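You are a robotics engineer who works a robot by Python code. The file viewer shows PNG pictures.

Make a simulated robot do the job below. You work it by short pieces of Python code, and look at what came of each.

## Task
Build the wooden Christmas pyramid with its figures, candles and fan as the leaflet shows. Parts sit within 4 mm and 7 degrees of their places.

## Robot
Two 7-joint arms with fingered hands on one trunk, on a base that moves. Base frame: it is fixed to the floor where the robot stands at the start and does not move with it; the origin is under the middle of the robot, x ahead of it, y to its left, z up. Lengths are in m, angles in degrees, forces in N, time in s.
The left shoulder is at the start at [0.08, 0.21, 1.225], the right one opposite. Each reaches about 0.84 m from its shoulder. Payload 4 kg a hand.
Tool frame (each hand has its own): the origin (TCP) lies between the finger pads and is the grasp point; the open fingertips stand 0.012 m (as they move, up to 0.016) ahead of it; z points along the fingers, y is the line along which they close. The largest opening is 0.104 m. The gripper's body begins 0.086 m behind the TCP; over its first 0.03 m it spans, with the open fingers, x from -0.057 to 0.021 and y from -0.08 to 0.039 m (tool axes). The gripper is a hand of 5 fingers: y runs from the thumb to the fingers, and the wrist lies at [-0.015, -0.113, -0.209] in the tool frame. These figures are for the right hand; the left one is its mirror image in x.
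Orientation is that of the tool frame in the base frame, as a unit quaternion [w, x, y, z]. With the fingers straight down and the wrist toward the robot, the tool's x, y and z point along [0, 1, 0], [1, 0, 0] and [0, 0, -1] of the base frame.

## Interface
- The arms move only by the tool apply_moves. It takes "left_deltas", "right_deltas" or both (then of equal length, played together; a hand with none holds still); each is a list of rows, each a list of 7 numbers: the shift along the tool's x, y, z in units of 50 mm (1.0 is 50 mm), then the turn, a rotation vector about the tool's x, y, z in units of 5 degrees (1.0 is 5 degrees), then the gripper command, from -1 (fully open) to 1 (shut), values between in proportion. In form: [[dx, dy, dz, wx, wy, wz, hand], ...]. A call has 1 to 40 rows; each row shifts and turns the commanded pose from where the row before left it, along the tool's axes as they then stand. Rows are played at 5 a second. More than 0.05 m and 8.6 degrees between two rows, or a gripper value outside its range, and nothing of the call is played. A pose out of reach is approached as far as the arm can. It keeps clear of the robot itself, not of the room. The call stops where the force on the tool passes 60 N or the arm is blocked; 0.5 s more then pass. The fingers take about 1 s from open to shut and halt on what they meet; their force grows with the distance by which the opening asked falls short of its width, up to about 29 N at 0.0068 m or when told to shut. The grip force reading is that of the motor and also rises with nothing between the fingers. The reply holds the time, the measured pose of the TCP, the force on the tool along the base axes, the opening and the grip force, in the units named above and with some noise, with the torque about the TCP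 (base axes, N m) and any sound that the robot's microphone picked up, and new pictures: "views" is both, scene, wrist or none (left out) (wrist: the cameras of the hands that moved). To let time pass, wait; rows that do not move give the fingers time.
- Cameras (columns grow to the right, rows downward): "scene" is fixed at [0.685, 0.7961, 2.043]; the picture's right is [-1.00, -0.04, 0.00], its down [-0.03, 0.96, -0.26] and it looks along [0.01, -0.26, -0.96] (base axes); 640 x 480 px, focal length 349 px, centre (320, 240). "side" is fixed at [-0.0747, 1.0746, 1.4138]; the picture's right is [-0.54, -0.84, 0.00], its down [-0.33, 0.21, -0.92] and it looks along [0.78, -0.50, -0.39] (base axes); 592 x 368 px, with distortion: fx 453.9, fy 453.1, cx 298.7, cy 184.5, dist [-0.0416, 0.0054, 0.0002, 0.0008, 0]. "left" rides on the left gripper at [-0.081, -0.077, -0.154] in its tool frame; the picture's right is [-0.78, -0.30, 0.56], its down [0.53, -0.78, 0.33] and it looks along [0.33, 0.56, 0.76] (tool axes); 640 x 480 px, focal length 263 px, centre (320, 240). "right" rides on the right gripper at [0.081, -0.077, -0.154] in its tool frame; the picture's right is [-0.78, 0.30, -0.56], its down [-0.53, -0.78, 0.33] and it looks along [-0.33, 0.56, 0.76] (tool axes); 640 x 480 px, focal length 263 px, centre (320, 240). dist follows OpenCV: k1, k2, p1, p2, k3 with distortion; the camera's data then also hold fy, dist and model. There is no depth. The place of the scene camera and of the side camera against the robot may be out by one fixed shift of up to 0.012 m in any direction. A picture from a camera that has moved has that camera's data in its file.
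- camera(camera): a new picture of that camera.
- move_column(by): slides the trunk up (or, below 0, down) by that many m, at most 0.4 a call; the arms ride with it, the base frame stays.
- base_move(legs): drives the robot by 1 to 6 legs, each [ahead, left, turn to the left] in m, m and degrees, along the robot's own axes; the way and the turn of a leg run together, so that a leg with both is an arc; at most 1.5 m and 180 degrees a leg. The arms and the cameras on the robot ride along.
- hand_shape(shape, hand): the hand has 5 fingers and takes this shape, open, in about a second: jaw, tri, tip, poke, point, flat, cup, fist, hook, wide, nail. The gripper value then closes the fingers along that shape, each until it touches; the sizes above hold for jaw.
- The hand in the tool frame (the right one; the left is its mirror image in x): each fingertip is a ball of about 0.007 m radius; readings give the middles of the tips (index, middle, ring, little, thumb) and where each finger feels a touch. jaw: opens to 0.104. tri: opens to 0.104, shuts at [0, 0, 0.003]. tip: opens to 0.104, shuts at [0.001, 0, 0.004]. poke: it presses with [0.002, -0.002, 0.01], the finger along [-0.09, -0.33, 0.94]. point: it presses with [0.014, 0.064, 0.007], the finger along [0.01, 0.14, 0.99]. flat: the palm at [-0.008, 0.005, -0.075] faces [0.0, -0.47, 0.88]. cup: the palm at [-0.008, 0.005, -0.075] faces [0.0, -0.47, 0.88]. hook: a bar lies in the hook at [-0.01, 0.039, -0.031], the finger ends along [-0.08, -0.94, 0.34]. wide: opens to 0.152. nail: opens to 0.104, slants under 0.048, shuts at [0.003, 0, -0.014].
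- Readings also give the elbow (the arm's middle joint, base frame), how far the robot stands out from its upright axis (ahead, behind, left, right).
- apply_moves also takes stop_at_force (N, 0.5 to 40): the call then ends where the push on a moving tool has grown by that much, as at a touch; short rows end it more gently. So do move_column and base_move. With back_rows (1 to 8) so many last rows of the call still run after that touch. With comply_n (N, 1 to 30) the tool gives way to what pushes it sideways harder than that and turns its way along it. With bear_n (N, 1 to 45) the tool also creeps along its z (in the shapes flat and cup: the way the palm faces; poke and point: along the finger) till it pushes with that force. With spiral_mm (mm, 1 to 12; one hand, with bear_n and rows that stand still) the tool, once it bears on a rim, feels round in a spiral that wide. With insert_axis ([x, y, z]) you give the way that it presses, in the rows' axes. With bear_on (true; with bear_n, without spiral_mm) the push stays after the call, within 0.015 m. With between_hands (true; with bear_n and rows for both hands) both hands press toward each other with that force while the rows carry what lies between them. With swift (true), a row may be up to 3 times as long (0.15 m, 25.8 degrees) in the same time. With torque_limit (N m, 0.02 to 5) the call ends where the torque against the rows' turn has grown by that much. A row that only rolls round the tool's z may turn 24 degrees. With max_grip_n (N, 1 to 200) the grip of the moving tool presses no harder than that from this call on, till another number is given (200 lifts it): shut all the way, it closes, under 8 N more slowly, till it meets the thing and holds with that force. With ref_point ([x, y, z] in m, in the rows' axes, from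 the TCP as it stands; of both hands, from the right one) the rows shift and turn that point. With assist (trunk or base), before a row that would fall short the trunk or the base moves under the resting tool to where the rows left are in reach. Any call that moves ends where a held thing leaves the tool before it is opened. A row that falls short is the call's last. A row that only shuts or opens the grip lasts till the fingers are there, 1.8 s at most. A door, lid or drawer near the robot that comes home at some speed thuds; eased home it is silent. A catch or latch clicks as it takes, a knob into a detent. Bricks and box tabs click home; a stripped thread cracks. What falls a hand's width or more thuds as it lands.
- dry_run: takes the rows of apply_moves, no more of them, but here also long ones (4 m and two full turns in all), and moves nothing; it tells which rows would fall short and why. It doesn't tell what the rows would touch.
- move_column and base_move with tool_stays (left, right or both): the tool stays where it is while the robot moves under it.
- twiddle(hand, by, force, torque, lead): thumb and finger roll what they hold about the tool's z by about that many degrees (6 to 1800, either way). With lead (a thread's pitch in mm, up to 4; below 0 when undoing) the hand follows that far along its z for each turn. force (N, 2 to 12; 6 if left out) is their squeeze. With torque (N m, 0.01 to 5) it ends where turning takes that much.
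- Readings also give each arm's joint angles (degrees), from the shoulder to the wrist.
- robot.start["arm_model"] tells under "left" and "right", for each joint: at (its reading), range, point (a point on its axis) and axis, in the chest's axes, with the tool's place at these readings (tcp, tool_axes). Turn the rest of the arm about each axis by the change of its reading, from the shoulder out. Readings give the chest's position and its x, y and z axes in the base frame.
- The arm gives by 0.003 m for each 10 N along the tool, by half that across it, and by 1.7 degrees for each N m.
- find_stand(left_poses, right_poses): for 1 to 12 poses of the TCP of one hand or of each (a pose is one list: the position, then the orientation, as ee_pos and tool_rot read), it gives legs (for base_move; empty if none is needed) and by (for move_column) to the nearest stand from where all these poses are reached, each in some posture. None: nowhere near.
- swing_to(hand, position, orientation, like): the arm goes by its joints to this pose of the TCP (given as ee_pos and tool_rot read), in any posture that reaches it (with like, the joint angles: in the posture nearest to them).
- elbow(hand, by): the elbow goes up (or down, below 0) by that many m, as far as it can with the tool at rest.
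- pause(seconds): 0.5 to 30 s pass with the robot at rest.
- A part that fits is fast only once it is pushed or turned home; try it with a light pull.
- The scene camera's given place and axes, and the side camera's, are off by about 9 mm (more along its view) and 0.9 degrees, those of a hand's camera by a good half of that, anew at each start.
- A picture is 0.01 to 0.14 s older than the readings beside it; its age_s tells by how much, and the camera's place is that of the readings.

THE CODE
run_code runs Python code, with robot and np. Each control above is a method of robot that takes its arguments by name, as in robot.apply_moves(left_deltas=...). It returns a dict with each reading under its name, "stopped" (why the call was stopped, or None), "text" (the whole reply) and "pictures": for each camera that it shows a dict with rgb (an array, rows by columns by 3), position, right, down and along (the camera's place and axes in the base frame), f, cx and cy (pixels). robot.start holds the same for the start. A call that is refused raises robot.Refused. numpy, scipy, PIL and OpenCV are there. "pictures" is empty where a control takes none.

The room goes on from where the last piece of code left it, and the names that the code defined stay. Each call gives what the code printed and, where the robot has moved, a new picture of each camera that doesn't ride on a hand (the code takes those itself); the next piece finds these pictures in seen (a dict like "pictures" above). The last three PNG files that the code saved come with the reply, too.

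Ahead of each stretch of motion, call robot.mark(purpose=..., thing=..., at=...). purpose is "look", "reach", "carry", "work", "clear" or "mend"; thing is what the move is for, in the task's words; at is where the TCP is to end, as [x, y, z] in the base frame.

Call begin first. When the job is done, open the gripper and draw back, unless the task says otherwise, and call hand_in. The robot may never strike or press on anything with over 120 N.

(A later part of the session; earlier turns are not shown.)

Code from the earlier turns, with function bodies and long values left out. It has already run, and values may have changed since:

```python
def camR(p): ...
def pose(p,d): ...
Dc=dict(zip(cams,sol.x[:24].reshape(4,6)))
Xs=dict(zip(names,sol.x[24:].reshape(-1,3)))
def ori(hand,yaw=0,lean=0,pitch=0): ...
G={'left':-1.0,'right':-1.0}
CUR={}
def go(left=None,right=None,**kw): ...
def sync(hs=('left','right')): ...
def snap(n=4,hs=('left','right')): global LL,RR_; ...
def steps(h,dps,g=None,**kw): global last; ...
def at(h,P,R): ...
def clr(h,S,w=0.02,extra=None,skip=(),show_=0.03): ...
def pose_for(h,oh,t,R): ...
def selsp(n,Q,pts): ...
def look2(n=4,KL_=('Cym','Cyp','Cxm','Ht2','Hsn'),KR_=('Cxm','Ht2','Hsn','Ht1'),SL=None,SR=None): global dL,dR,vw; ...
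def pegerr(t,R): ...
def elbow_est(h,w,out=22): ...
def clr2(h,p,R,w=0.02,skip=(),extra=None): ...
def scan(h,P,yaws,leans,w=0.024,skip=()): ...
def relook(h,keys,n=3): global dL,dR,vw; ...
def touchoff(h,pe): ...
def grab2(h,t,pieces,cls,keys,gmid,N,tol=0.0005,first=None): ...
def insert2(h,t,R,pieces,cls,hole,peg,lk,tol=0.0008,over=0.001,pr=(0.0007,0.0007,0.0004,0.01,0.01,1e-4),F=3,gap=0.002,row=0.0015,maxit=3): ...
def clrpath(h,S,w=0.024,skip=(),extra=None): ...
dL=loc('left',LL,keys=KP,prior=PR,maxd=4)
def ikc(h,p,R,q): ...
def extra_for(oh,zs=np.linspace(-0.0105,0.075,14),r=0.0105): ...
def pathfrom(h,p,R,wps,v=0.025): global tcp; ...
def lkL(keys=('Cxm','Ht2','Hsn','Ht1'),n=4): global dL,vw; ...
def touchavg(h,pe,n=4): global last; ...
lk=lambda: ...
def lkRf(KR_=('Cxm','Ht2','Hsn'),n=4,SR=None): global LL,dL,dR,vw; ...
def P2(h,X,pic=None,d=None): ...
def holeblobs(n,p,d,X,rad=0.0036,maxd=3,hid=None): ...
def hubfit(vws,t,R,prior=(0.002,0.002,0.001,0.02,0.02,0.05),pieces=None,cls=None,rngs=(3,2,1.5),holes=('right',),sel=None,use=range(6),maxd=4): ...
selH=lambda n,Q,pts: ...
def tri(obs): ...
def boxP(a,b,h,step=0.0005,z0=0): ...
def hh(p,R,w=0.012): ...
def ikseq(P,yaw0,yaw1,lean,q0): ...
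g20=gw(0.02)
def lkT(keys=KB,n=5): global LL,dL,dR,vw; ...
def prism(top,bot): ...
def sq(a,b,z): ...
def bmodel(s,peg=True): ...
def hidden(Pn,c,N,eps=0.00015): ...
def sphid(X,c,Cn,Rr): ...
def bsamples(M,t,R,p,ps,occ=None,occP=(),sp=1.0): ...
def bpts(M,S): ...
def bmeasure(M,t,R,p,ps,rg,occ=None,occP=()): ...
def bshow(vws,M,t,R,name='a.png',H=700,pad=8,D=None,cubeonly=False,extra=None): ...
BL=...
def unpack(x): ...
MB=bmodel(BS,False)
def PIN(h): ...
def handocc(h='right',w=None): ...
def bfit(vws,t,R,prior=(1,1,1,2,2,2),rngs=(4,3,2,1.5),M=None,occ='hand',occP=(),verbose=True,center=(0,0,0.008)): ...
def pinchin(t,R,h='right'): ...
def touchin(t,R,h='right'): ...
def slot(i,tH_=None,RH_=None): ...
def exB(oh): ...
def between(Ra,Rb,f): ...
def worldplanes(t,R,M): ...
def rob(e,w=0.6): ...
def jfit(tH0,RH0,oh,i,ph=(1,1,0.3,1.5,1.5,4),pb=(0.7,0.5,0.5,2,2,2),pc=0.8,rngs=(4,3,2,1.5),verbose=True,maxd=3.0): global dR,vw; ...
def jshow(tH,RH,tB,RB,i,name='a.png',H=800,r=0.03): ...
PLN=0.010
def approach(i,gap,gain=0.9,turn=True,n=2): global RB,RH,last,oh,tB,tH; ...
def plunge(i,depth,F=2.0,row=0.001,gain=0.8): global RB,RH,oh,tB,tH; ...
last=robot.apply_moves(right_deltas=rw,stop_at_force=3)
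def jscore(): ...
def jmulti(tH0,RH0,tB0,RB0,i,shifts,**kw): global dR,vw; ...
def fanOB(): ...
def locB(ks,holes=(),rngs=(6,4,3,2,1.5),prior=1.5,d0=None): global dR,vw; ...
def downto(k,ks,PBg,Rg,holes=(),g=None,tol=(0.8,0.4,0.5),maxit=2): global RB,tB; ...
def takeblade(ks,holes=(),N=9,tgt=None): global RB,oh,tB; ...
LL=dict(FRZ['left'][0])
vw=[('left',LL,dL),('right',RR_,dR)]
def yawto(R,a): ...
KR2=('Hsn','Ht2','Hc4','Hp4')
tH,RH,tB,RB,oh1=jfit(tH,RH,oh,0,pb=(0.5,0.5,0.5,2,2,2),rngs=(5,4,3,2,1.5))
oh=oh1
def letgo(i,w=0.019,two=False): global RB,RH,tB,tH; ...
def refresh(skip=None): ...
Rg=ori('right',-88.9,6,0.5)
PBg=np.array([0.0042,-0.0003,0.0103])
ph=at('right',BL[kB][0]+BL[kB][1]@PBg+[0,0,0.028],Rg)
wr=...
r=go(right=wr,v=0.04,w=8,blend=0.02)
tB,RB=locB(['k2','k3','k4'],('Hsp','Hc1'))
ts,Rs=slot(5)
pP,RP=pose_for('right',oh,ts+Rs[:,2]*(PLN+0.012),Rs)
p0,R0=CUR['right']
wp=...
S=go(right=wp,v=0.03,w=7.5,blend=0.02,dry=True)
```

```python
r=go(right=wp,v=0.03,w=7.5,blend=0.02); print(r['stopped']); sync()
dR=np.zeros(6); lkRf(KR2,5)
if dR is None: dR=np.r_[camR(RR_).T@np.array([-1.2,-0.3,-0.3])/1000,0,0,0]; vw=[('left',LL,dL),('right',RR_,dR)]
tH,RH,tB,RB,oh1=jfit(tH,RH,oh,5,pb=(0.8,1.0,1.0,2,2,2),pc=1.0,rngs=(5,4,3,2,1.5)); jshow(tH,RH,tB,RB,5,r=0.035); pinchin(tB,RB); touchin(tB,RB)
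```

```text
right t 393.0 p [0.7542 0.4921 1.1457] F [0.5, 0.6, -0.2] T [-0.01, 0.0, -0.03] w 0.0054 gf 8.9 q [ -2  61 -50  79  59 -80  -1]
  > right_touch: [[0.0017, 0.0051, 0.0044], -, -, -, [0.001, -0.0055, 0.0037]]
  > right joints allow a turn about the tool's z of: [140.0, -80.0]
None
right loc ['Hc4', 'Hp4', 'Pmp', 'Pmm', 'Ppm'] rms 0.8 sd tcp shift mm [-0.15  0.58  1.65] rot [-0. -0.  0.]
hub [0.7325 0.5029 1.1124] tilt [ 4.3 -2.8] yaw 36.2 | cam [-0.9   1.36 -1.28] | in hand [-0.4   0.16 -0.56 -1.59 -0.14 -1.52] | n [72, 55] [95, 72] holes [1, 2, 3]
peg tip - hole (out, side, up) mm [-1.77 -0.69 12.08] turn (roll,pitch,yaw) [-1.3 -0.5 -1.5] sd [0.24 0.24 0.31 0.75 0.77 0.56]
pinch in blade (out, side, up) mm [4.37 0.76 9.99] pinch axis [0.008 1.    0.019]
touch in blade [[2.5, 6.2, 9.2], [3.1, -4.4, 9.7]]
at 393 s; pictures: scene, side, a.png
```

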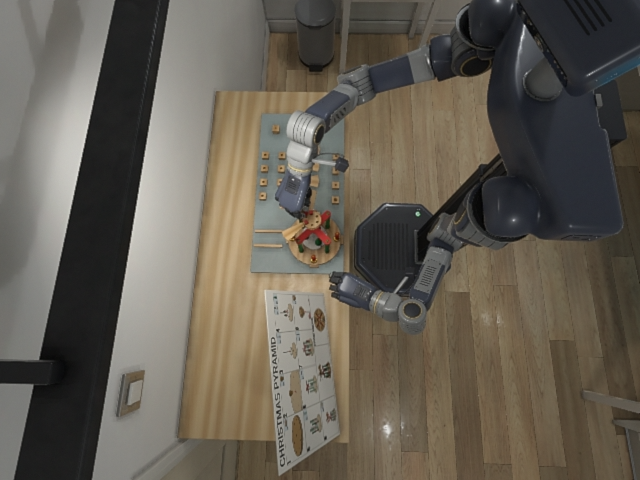

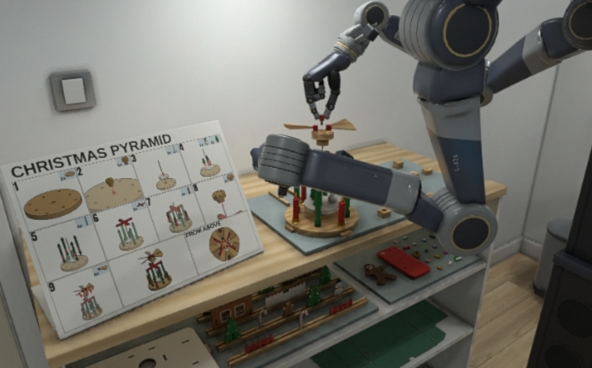

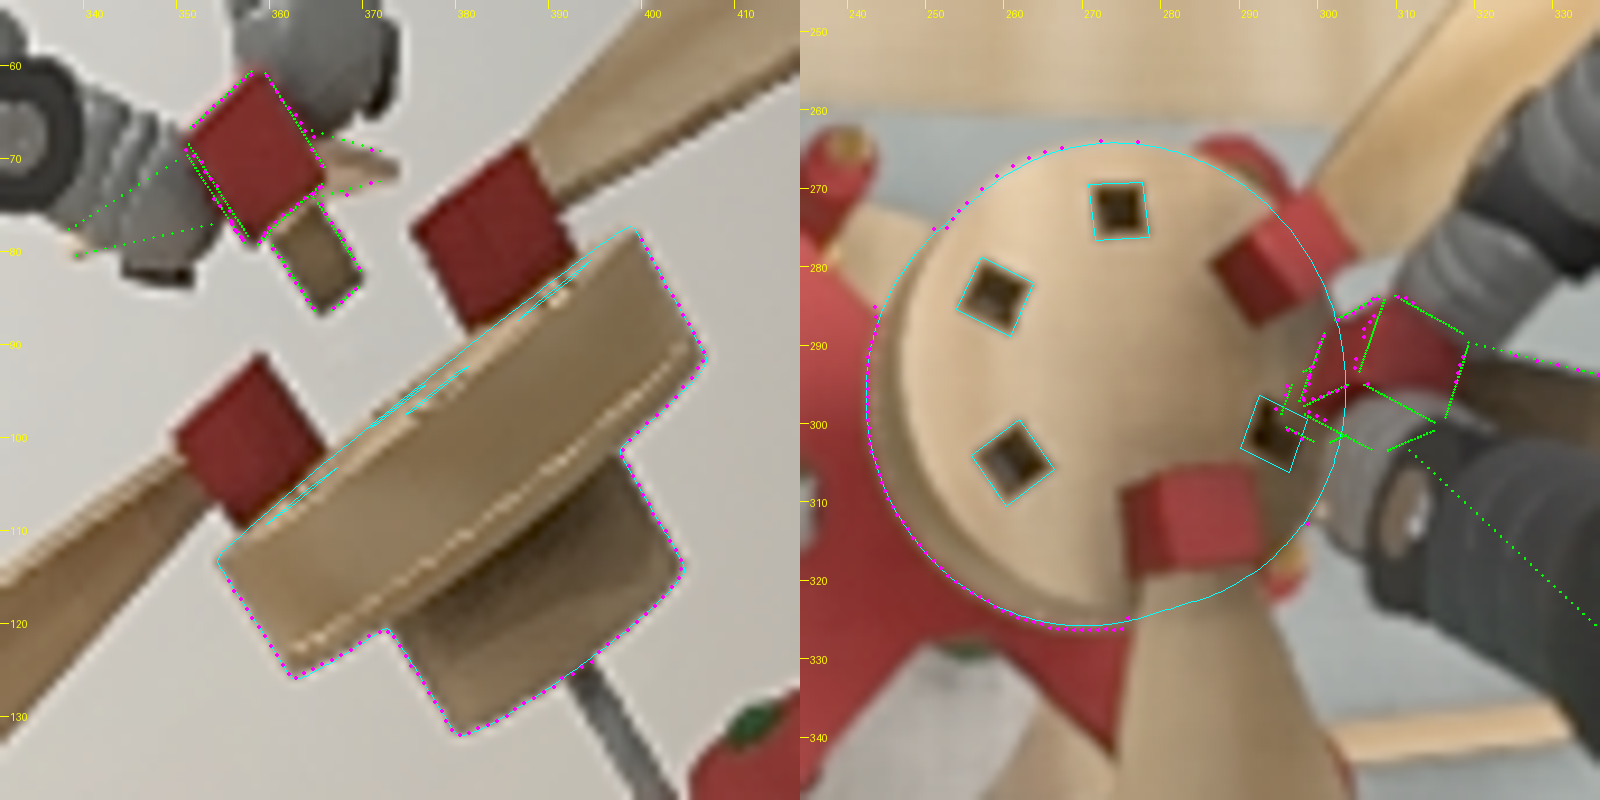

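```python
oh=oh1; approach(5,0.0025,gain=1.0); jshow(tH,RH,tB,RB,5,r=0.03)
```

```text
right t 393.8 p [0.7557 0.4927 1.1368] F [0.7, 0.4, 0.4] T [0.01, 0.0, -0.01] w 0.0051 gf 9.2 q [ -1  59 -50  78  59 -78  -4]
  > right_touch: [[0.001, 0.0058, 0.0037], -, -, -, [0.0005, -0.0053, 0.0025]]
  > right joints allow a turn about the tool's z of: [150.0, -80.0]
right loc ['Hc4', 'Hp4', 'Pmp', 'Pmm', 'Ppm'] rms 0.8 sd tcp shift mm [-0.43 -0.78  0.9 ] rot [-0.    0.01 -0.05]
hub [0.7325 0.5026 1.1124] tilt [ 4.5 -2.9] yaw 36.1 | cam [-0.86  1.43 -1.38] | in hand [ 0.11 -0.01 -0.08  0.25 -0.46  0.19] | n [62, 59] [95, 69] holes [1, 2, 3]
peg tip - hole (out, side, up) mm [ 0.49 -0.23  2.46] turn (roll,pitch,yaw) [ 0.1 -0.8  0.2] sd [0.18 0.19 0.29 0.56 0.67 0.52]
at 394 s; pictures: scene, side, a.png
```

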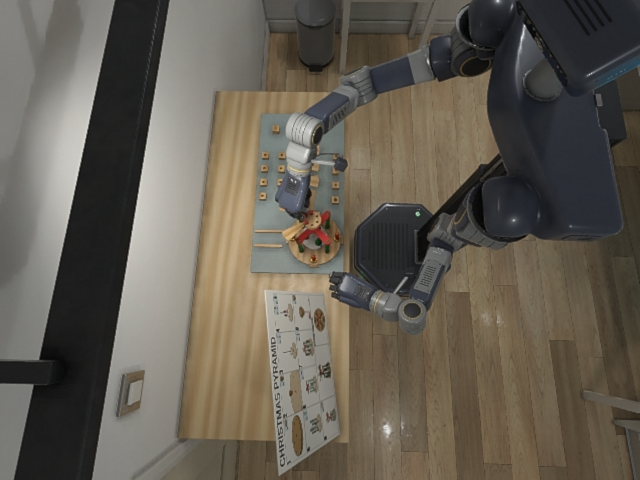

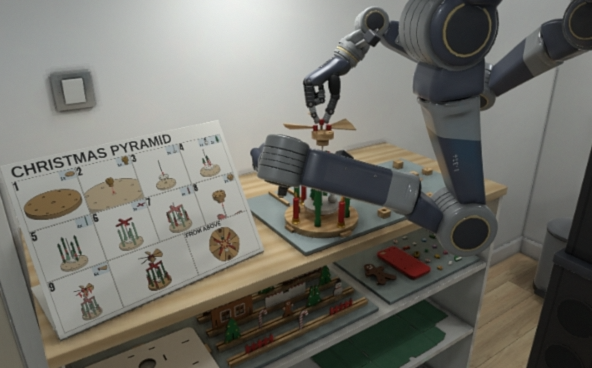

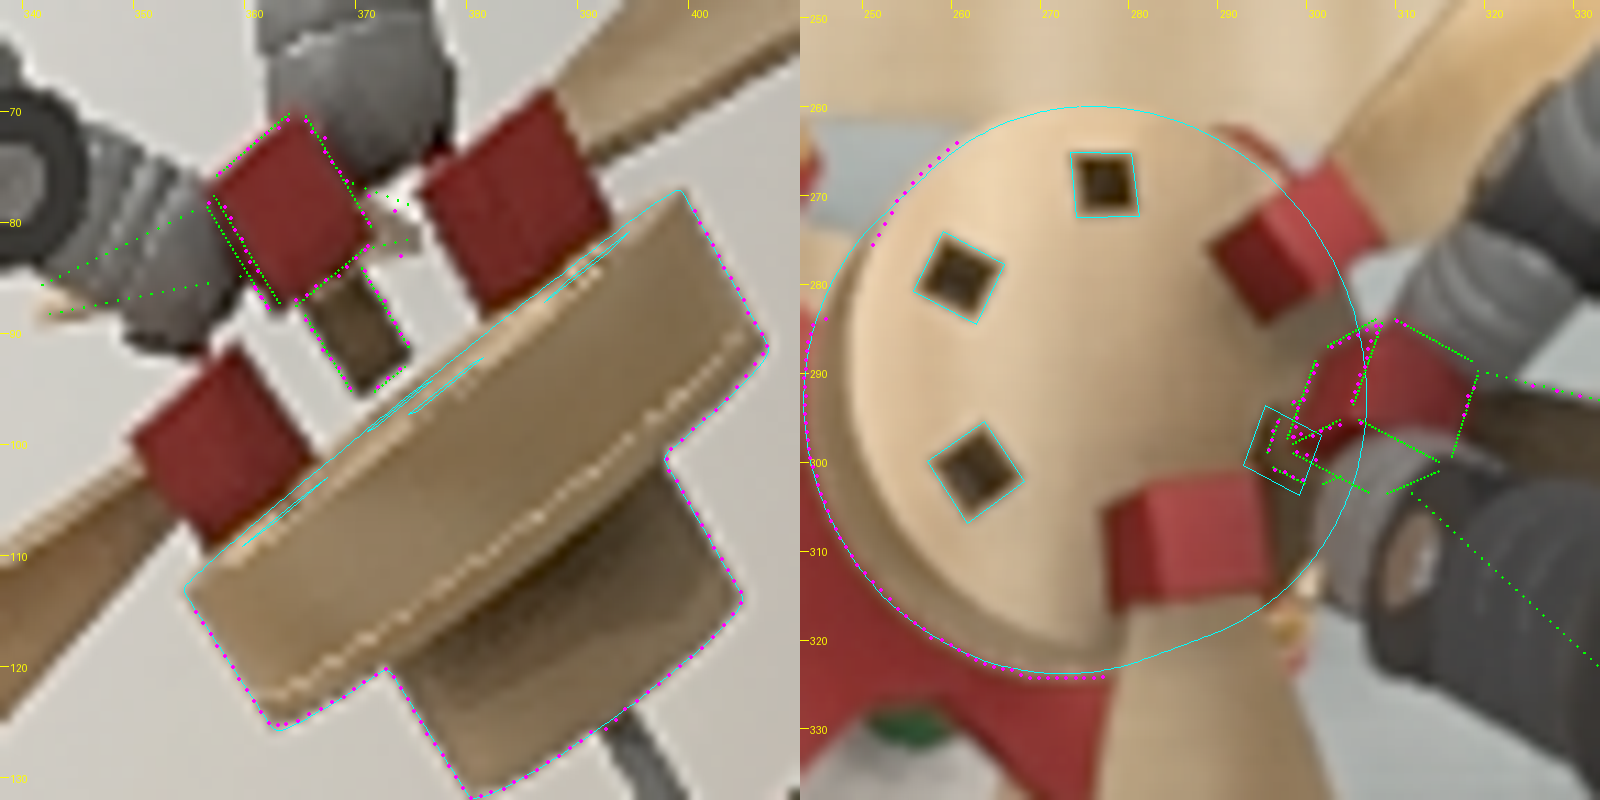

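```python
def nudge(i,gap,gain=0.9):
    global tH,RH,tB,RB,oh
    ts,Rs=slot(i); e=jfit.e[:3]/1000; steps('right',[Rs@np.r_[-e[:2]*gain,min(0,gap-e[2])]])
    lkRf(KR2,5); tH,RH,tB,RB,oh=jfit(tH,RH,oh,i,ph=(0.6,0.6,0.2,1,1,1.5),pb=(0.3,0.3,0.3,0.7,0.7,0.7),pc=1.0,rngs=(3,2,1.5))
nudge(5,0.0014)
if np.abs(jfit.e[:2]).max()<0.33: plunge(5,0.0045,F=2.0,gain=0.5)
else: jshow(tH,RH,tB,RB,5,r=0.03)
```

```text
right t 394.3 p [0.755  0.4935 1.136 ] F [-0.1, 0.1, 0.4] T [0.0, 0.0, -0.03] w 0.0051 gf 9.4 q [ -1  59 -50  78  59 -78  -4]
  > right_touch: [[0.0002, 0.0052, 0.0039], -, -, -, [0.0001, -0.0054, 0.0027]]
  > right joints allow a turn about the tool's z of: [150.0, -80.0]
right loc ['Hc4', 'Hp4', 'Pmp', 'Ppm'] rms 1.3 sd tcp shift mm [-0.66 -1.31  1.11] rot [-0.01  0.    0.01]
hub [0.7325 0.5027 1.1124] tilt [ 4.5 -2.9] yaw 35.9 | cam [-0.62  1.76 -1.44] | in hand [ 0.04  0.03 -0.1   0.07 -0.32  0.  ] | n [62, 59] [95, 68] holes [1, 2, 3]
peg tip - hole (out, side, up) mm [-0.19  0.12  1.61] turn (roll,pitch,yaw) [ 0.3 -1.1  0.4] sd [0.21 0.19 0.29 0.57 0.73 0.54]
right t 395.9 p [0.7542 0.4936 1.1297] F [0.3, 0.6, -0.3] T [0.03, -0.02, 0.01] w 0.0051 gf 8.8 q [ -1  58 -50  78  59 -78  -4]
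  > right_touch: [[0.0004, 0.0053, 0.0041], -, -, -, [-0.0003, -0.0047, 0.003]]
  > right joints allow a turn about the tool's z of: [150.0, -80.0]
stopped: None
right loc ['Hc4', 'Hp4', 'Pmp', 'Pmm', 'Ppm'] rms 1.7 sd tcp shift mm [-0.02 -1.13  0.59] rot [-0.01  0.   -0.02]
hub [0.7326 0.5026 1.1124] tilt [ 4.4 -2.8] yaw 36.1 | cam [-0.43  1.35 -0.61] | in hand [ 0.06 -0.02 -0.1  -0.15 -1.04 -0.2 ] | n [55, 46] [94, 68] holes [1, 2, 3]
peg tip - hole (out, side, up) mm [ 0.74 -0.06 -4.53] turn (roll,pitch,yaw) [ 0.2 -2.1  0. ] sd [0.25 0.31 0.35 1.02 0.89 0.63]
at 396 s; pictures: scene, side, a.png
```

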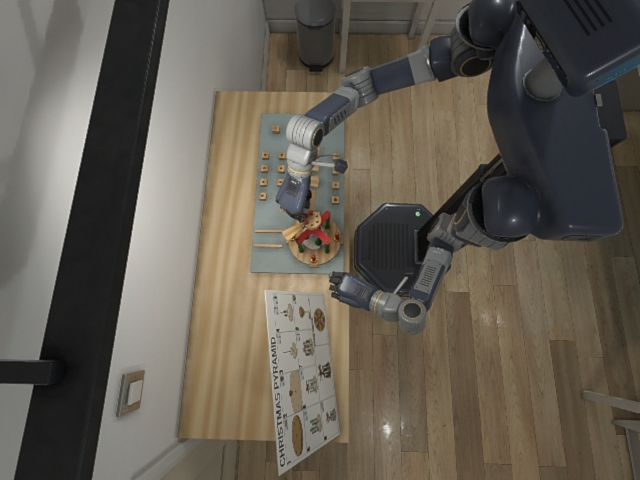

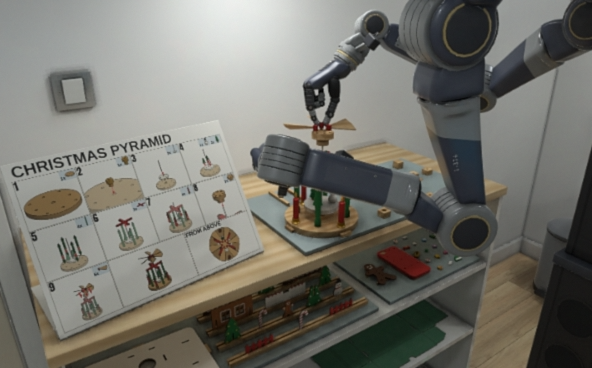

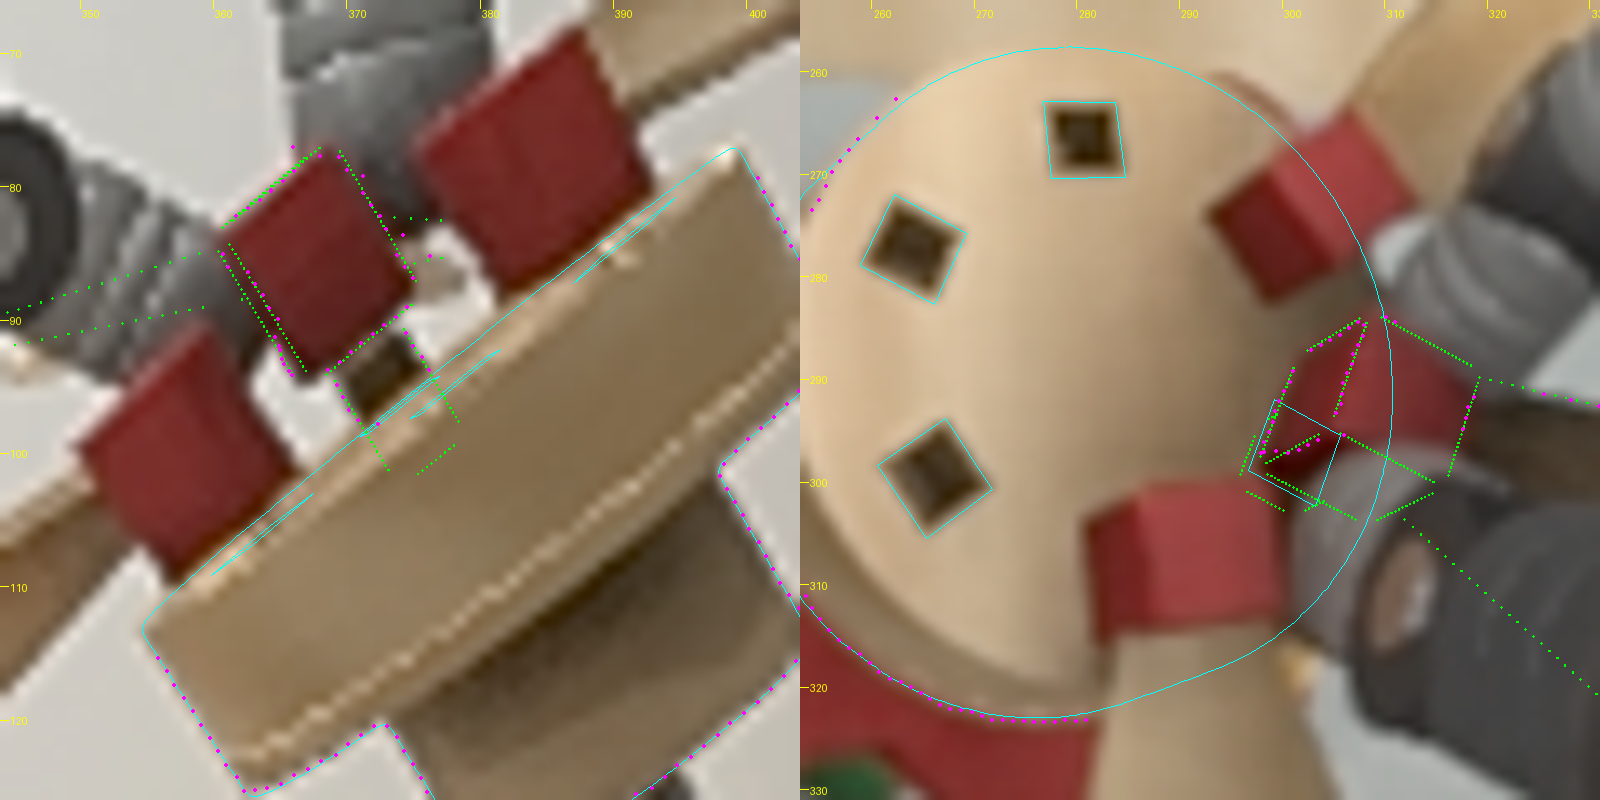

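```python
jfit.e[:2]=0
plunge(5,0.0115,F=2.5); print(last['right_touch'])
```

```text
right t 398.0 p [0.755  0.4933 1.1242] F [-0.1, -0.3, 1.7] T [0.0, -0.01, 0.0] w 0.0049 gf 8.4 q [ -1  58 -50  78  58 -77  -5]
STOPPED: stopped in row 7 (right hand): the force on the tool changed by as much as was asked; the commanded pose now lies on the row's line, as far along as the tool got
  > right_touch: [[0.0016, 0.0052, 0.0049], -, -, -, [-0.0002, -0.0051, 0.0027]]
  > right joints allow a turn about the tool's z of: [150.0, -80.0]
  > stopped in row 7 (right hand): the force on the tool changed by as much as was asked; the commanded pose now lies on the row's line, as far along as the tool got
stopped: stopped in row 7 (right hand): the force on the tool changed by as much as was asked; the commanded pose now lies on the row's line, as far along as the tool got
right loc ['Hc4', 'Hp4', 'Pmp', 'Pmm', 'Ppm'] rms 0.9 sd tcp shift mm [-0.96 -0.9   1.49] rot [-0.01  0.01  0.  ]
hub [0.7326 0.5021 1.1124] tilt [ 4.6 -3.1] yaw 36.4 | cam [-0.52  1.46 -0.63] | in hand [ 0.14 -0.11  0.18 -0.19 -0.37  0.16] | n [44, 43] [95, 71] holes [1, 2, 3]
peg tip - hole (out, side, up) mm [ 0.97 -0.05 -8.91] turn (roll,pitch,yaw) [-0.2 -2.7 -0.1] sd [0.27 0.44 0.34 1.38 0.89 0.64]
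[[0.0016, 0.0052, 0.0049], None, None, None, [-0.0002, -0.0051, 0.0027]]
at 398 s; pictures: scene, side, a.png
```

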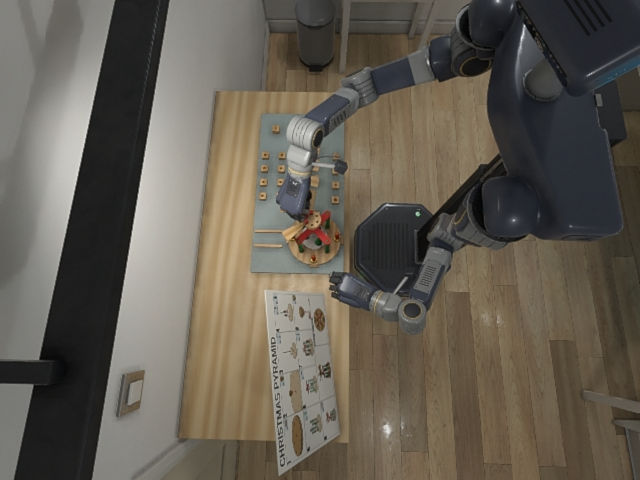

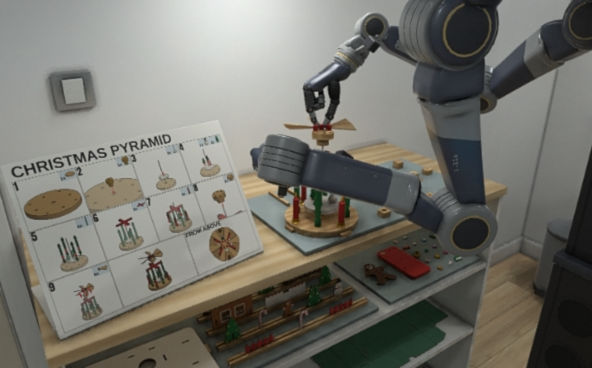

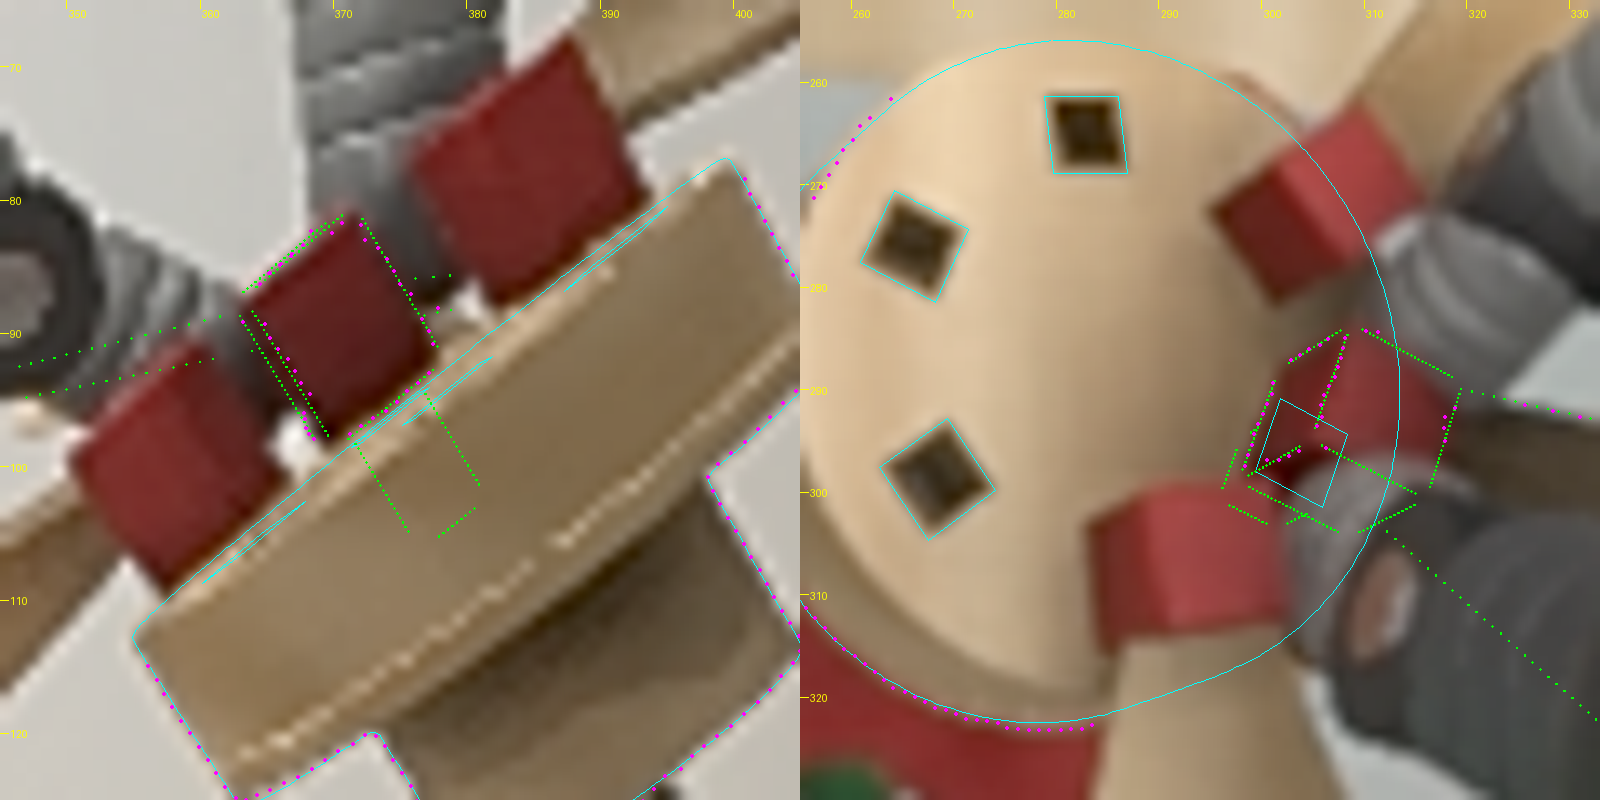

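```python
letgo(5,w=0.016,two=True); print(last.get('right_touch'))
```

```text
right t 398.8 p [0.7571 0.4933 1.1252] F [-0.2, -0.2, 0.7] T [0.02, 0.02, -0.01] w 0.0082 gf 0.0 q [ -1  58 -50  78  59 -77  -5]
  > right joints allow a turn about the tool's z of: [150.0, -80.0]
right t 399.7 p [0.7593 0.4916 1.1273] F [0.2, 0.1, 0.2] T [0.04, 0.04, 0.01] w 0.0139 gf 0.1 q [ -1  58 -50  78  59 -77  -5]
  > right joints allow a turn about the tool's z of: [150.0, -80.0]
right loc ['Hc4', 'Hp4', 'Pmp', 'Pmm', 'Ppm'] rms 0.9 sd tcp shift mm [-1.04 -1.52  0.64] rot [-0.    0.01  0.02]
  start [ 0. -0.  0.] score 268 [0.7326 0.5023 1.1124] [ 0.7  0.4 -8.9  0.3 -0.4 -0.3]
  start [ 1.7 -1.   0. ] score 270 [0.7328 0.5022 1.1123] [ 1.   0.3 -8.8  0.1 -1.5 -0.7]
  start [-1.7  1.  -0. ] score 268 [0.7325 0.5024 1.1124] [ 0.7  0.4 -8.9  0.3 -0.5 -0.3]
  start [1.  1.7 0. ] score 261 [0.7327 0.5023 1.1123] [ 0.7  0.4 -8.9  0.3 -0.5 -0.2]
  start [-1.  -1.7 -0. ] score 262 [0.7326 0.5023 1.1123] [ 0.7  0.4 -8.9  0.3 -0.4 -0.3]
hub [0.7328 0.5022 1.1123] tilt [ 4.6 -3. ] yaw 36.1 | cam [-0.37  0.99 -0.02] | in hand [-0.6  -0.19  1.1   0.07 -1.45 -0.96] | n [58, 75] [95, 68] holes [1, 2, 3]
peg tip - hole (out, side, up) mm [ 1.    0.31 -8.78] turn (roll,pitch,yaw) [ 0.1 -1.5 -0.7] sd [0.25 0.37 0.34 1.07 0.8  0.55]
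pinch in blade (out, side, up) mm [ 8.45 -0.09 13.31] pinch axis [-0.004  1.     0.016]
None
at 400 s; pictures: scene, side, a.png
```

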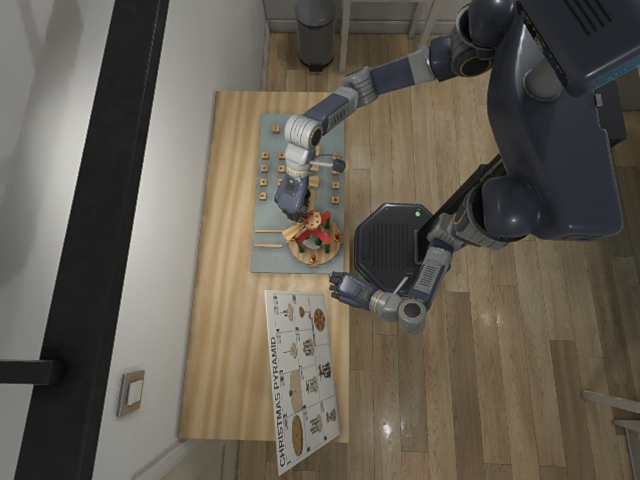

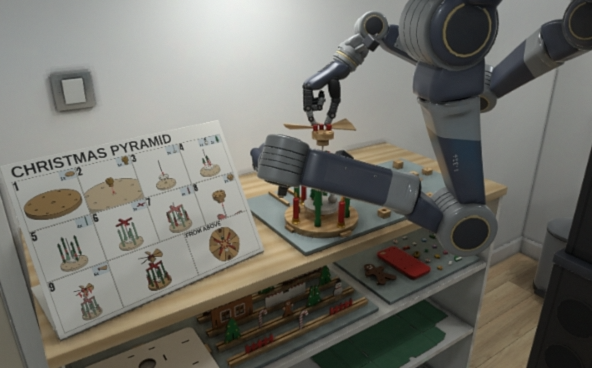

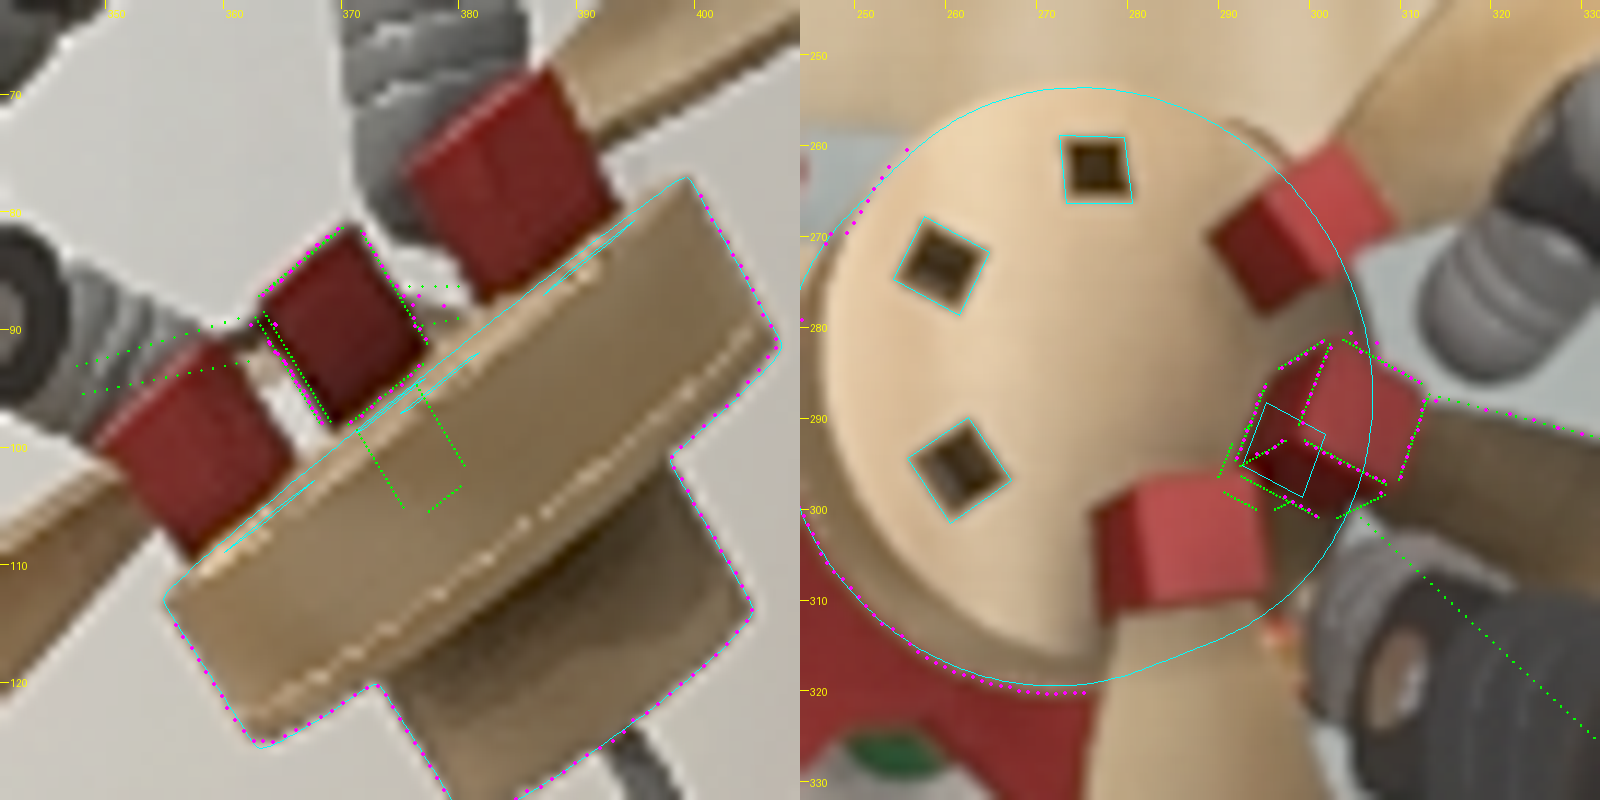

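```python
sync(); p0,R0=CUR['right']
Rg=ori('right',91.1,-27,0.3); kB='k5'; PBg=np.array([0.0030,0.0004,0.0103]); ph=at('right',BL[kB][0]+BL[kB][1]@PBg+[0,0,0.028],Rg)
gO=G['right']
wr=[(p0+[0.003,-0.002,0.05],R0,gO),(np.array([0.79,0.37,1.19]),ori('right',78,-8),g20),(np.array([0.80,0.285,1.11]),ori('right',88,-22),g20),(ph+[0,-0.003,0.04],Rg,g20),(ph,Rg,g20)]
S=go(right=wr,v=0.035,w=8,blend=0.02,dry=True); clrpath('right',S['right'],0.02); print(clr2('right',ph-[0,0,0.028],Rg))
assert min(clr2('right',s[0],s[1],0.02)[0] for s in S['right'][1:])>0.018
robot.mark(purpose='reach',thing='blade',at=(ph-[0,0,0.028]).round(4).tolist())
r=go(right=wr,v=0.035,w=8,blend=0.02); print(r['stopped']); sync()
KTA=('Hc1','Hc2','Hc3','Hc4','Hp1','Hp2','Hp3','Hp4','Ht1','Ht2','Hsn')
snap(5,('right',)); tB,RB=locB(['k5','k4','k3'],KTA); pinchin(tB,RB); bshow(vw[1:],MB,tB,RB,pad=60,name='b.png')
```

```text
15 rows; every row is in reach
right fingertips at the last pose, as now bent (base frame): [[0.794, 0.313, 0.944], [0.779, 0.294, 0.996], [0.789, 0.292, 1.011], [0.797, 0.29, 1.022], [0.795, 0.282, 0.946]]
right [(9, 'bl4+1'), (36, 'bl4+1'), (43, 'bl4+1'), (46, 'bl4+1'), (53, 'bl4+1'), (61, 'bl4+1'), (63, 'bl4+1'), (64, 'bl4+1'), (71, 'bl4+1'), (72, 'bl4+1'), (62, 'bl4+0'), (59, 'bl4+0'), (69, 'bl4+0'), (78, 'Cym'), (72, 'Cym')]
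(np.float64(0.06701516047335387), 'Cym')
right t 403.2 p [0.7929 0.2973 0.9483] F [-0.8, 0.2, -0.5] T [0.0, -0.01, -0.01] w 0.0171 gf 0.0 q [ 40  27 -66  86  51 -61 -80]
  > right joints allow a turn about the tool's z of: [120.0, -190.0]
None
locB shift [-0.53  0.14 -0.45] sd [0.07 0.06 0.1 ] n [125, 150, 119] ['Hc1', 'Hc2', 'Hp1', 'Hp2', 'Ht2', 'Hsn'] turns [-0.1  0.1  0.2 -0.9  0.   0.1 -0.3 -1.   0.1]
pinch in blade (out, side, up) mm [ 2.97  1.63 37.19] pinch axis [-0.005 -1.    -0.01 ]
at 403 s; pictures: scene, side, b.png
```

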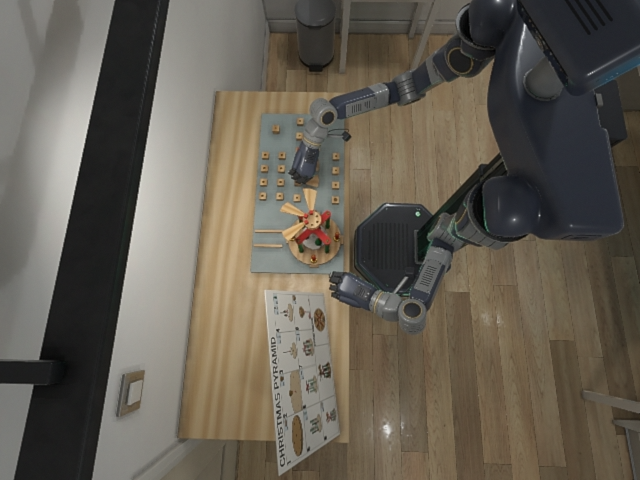

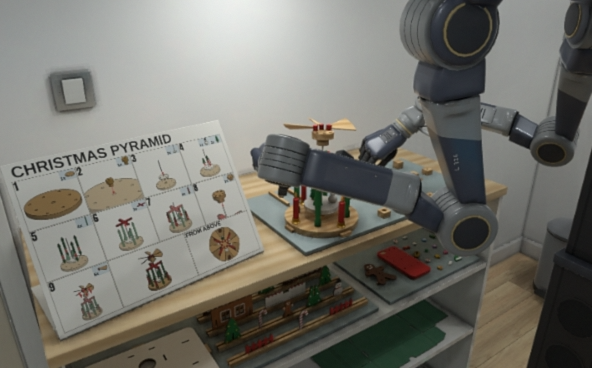

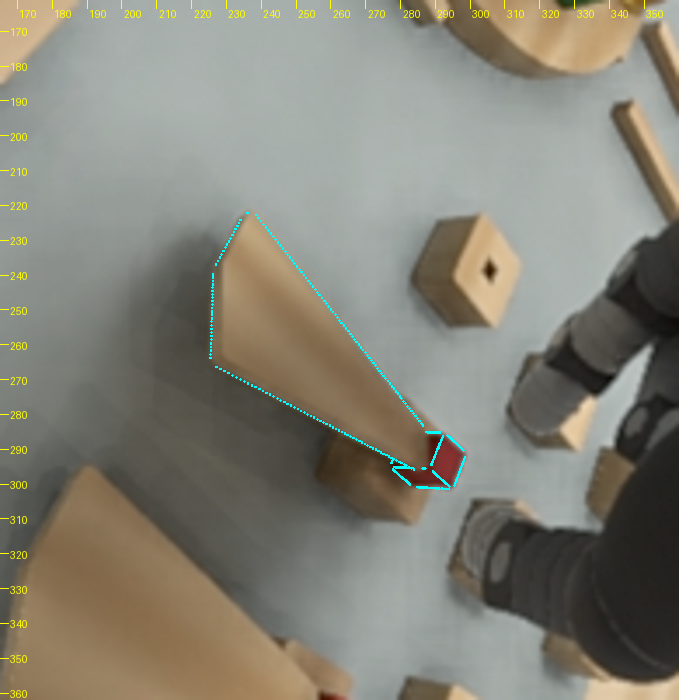

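```python
_locB=locB
def locB(ks,holes=(),rngs=(6,4,3,2,1.5),prior=1.5,d0=None):
    global dR
    dR=np.zeros(6) if d0 is None else np.r_[d0[:3],0,0,0]; occ=handocc(); c=pose(RR_,Dc['right']+dR)[1]
    hs=[k for k in holes if not sphid(Xs[k][None],c,occ[0],occ[1]+0.006)[0]]
    return _locB(ks,hs,rngs,prior,d0)
downto('k5',['k5','k4','k3'],PBg,Rg,KTA,tol=(0.7,0.45,0.55))
takeblade(['k5','k4','k3'],KTA,tgt=slot(1)[0]+[0,0,0.013])
```

```text
right t 404.2 p [0.7947 0.2994 0.9221] F [0.5, 0.1, 0.9] T [-0.01, -0.02, 0.01] w 0.0171 gf 0.1 q [ 40  25 -66  82  52 -57 -84]
  > right joints allow a turn about the tool's z of: [130.0, -190.0]
locB shift [-0.85 -1.02 -1.08] sd [0.07 0.07 0.11] n [123, 161, 62] ['Hc1', 'Ht2'] turns [ 0.2  0.2 -0.1 -0.5  0.2 -0.1  0.1 -0.7 -0.3]
pinch in blade (out, side, up) mm [ 2.69  0.82 10.33] pinch axis [-0.003 -1.    -0.005]
right t 405.9 p [0.795  0.2993 0.9217] F [0.8, 2.4, 0.7] T [0.07, -0.05, 0.0] w 0.0032 gf 9.6 q [ 40  25 -66  82  52 -57 -84]
  > left_mean force: [0.24, -0.01, -0.01]
  > right_mean force: [0.15, 1.53, 0.04]
  > right_touch: [[0.0014, 0.0049, 0.005], -, -, -, [-0.0004, -0.0052, 0.0018]]
  > right joints allow a turn about the tool's z of: [130.0, -190.0]
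  tips [[0.0006, 0.009, 0.0047], [0.0002, -0.011, 0.0029]]
locB shift [-1.04 -0.2  -0.5 ] sd [0.06 0.09 0.19] n [163, 59] ['Ht2', 'Hsn'] turns [-0.9  0.2  0.1 -0.1 -0.7  0. ]
blade t [0.7988 0.2984 0.9079] yaw/pitch/roll [-178.86    2.74   -1.16] dx [ 0.02  0.71  0.02 -1.33 -0.11  0.12] sd [0.29 0.24 0.24 0.29 0.31 0.29] n [(14, 71, 0)]
pinch in blade (out, side, up) mm [ 2.55 -0.69 10.46] pinch axis [-0.004 -1.    -0.024]
touch in blade [[3.3, -5.8, 8.2], [3.0, 4.2, 12.1]]
right t 407.1 p [0.7945 0.2984 0.9499] F [-0.2, -0.6, 0.2] T [-0.02, -0.01, -0.01] w 0.0032 gf 9.0 q [ 40  27 -65  86  51 -61 -80]
  > right_touch: [[0.0005, 0.0036, 0.0048], -, -, -, [0.0006, -0.0064, 0.0031]]
  > right joints allow a turn about the tool's z of: [120.0, -190.0]
blade t [0.7983 0.2965 0.9361] yaw/pitch/roll [-176.66    1.91    4.22] dx [-0.17  0.28 -0.07  5.07 -0.64  2.26] sd [0.29 0.21 0.27 0.28 0.28 0.28] n [(11, 68, 10)]
pinch in blade (out, side, up) mm [ 2.71 -0.85 10.58] pinch axis [-0.043 -0.997  0.064]
touch in blade [[2.6, -4.8, 9.3], [3.8, 5.2, 10.1]]
at 407 s; pictures: scene, side, a.png
```

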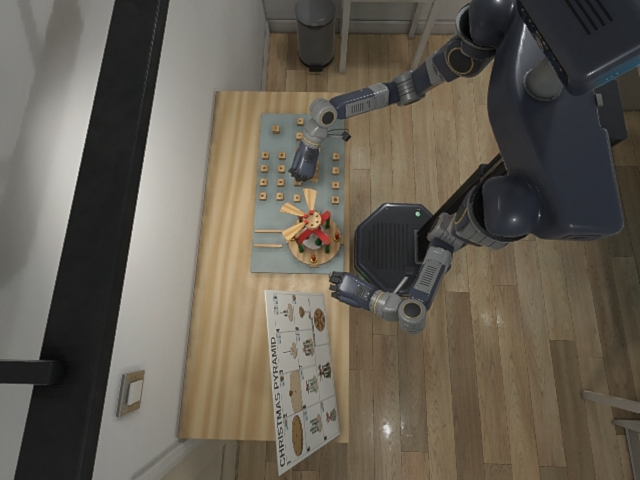

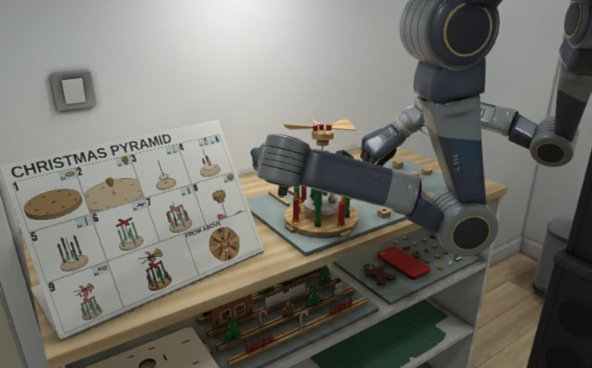

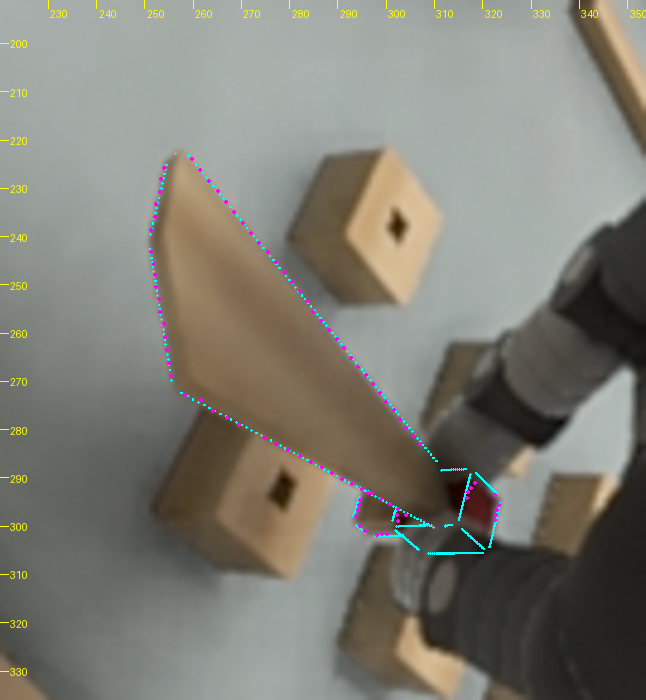

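```python
def carryto(i,mids,gap=0.012):
    global tH,RH,tB,RB,oh,dR,vw
    ts,Rs=slot(i); pP,RP=pose_for('right',oh,ts+Rs[:,2]*(PLN+gap),Rs); sync(); p0,R0=CUR['right']
    wp=[(np.array(p),between(R0,RP,f),1) for p,f in mids]+[(pP+Rs[:,2]*0.025,RP,1),(pP,RP,1)]
    S=go(right=wp,v=0.03,w=7.5,blend=0.02,dry=True)['right']; ex=exB(oh); clrpath('right',S,0.01,extra=ex,skip=('hub',)); m=min(hh(s[0],s[1]) for s in S); print('hand-hand',m,'pose',pP)
    assert m>0.025 and min(clr2('right',s[0],s[1],0.01,('hub',),ex)[0] for s in S[:-3])>0.015
    r=go(right=wp,v=0.03,w=7.5,blend=0.02); print(r['stopped']); sync()
    dR=np.zeros(6); lkRf(KR2,5)
    if dR is None: dR=np.zeros(6); vw=[('left',LL,dL),('right',RR_,dR)]
    tH,RH,tB,RB,oh=jfit(tH,RH,oh,i,pb=(0.6,0.6,0.6,2,2,2),pc=1.2,rngs=(5,4,3,2,1.5)); jshow(tH,RH,tB,RB,i,r=0.035); pinchin(tB,RB); touchin(tB,RB)
carryto(1,[((0.795,0.285,1.06),0.05),((0.785,0.31,1.18),0.35),((0.75,0.44,1.195),0.85)])
```

```text
19 rows; every row is in reach
right fingertips at the last pose, as now bent (base frame): [[0.742, 0.521, 1.145], [0.731, 0.533, 1.209], [0.731, 0.521, 1.221], [0.729, 0.511, 1.229], [0.723, 0.519, 1.148]]
right [(79, 'Cym'), (72, 'bl4+0'), (62, 'bl4+0'), (60, 'bl4+0'), (62, 'bl4+0'), (65, 'bl4+1'), (70, 'bl4+0'), (66, 'bl4+0'), (62, 'bl4+0'), (51, 'bl4+0'), (47, 'bl4+1'), (47, 'bl4+1'), (43, 'bl4+1'), (43, 'bl4+1'), (42, 'bl4+1'), (36, 'bl4+1'), (32, 'bl0-1'), (17, 'bl0-1'), (9, 'bl0-1')]
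hand-hand 0.07567677353252798 pose [0.7345 0.5216 1.149 ]
right t 409.3 p [0.7863 0.3023 1.1511] F [-1.4, -0.3, 0.2] T [0.03, -0.01, 0.01] w 0.0001 gf 3.5 q [ 26  47 -53 109  38 -86 -26]
STOPPED: stopped in row 9 (right hand): the held thing left the tool; the commanded pose is now the measured one
  > right joints allow a turn about the tool's z of: [240.0, -180.0]
  > heard: thud
  > stopped in row 9 (right hand): the held thing left the tool; the commanded pose is now the measured one
stopped in row 9 (right hand): the held thing left the tool; the commanded pose is now the measured one
right loc ['Ht2', 'Hc4', 'Hp4', 'Pmp', 'Pmm', 'Ppm'] rms 1.5 sd tcp shift mm [-1.13  0.72 -0.52] rot [-0.03 -0.01  0.05]
hub [0.7328 0.5036 1.1122] tilt [ 3.6 -2.7] yaw 36.3 | cam [-0.86  1.15  0.29] | in hand [ 0.19 -0.11 -0.08 -0.64 -0.39 -0.69] | n [0, 27] [94, 74] holes [1, 2, 3]
peg tip - hole (out, side, up) mm [-223.3   -31.18   28.12] turn (roll,pitch,yaw) [ 0.8  6.  62.4] sd [0.87 1.38 1.62 0.78 0.95 1.27]
pinch in blade (out, side, up) mm [ 2.55 -0.78 10.65] pinch axis [-0.031 -0.998  0.053]
Traceback (most recent call last):
  File "code254", line 11, in <module>
    carryto(1,[((0.795,0.285,1.06),0.05),((0.785,0.31,1.18),0.35),((0.75,0.44,1.195),0.85)])
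    ~~~~~~~^^^^^^^^^^^^^^^^^^^^^^^^^^^^^^^^^^^^^^^^^^^^^^^^^^^^^^^^^^^^^^^^^^^^^^^^^^^^^^^^^
  File "code254", line 10, in carryto
    tH,RH,tB,RB,oh=jfit(tH,RH,oh,i,pb=(0.6,0.6,0.6,2,2,2),pc=1.2,rngs=(5,4,3,2,1.5)); jshow(tH,RH,tB,RB,i,r=0.035); pinchin(tB,RB); touchin(tB,RB)
                                                                                                                                    ~~~~~~~^^^^^^^
  File "code220", line 5, in touchin
    pt,Rt=truetool(h,*pic_d(h)); T=last[h+'_touch']
                                   ~~~~^^^^^^^^^^^^
KeyError: 'right_touch'
at 409 s; pictures: scene, side, a.png
```

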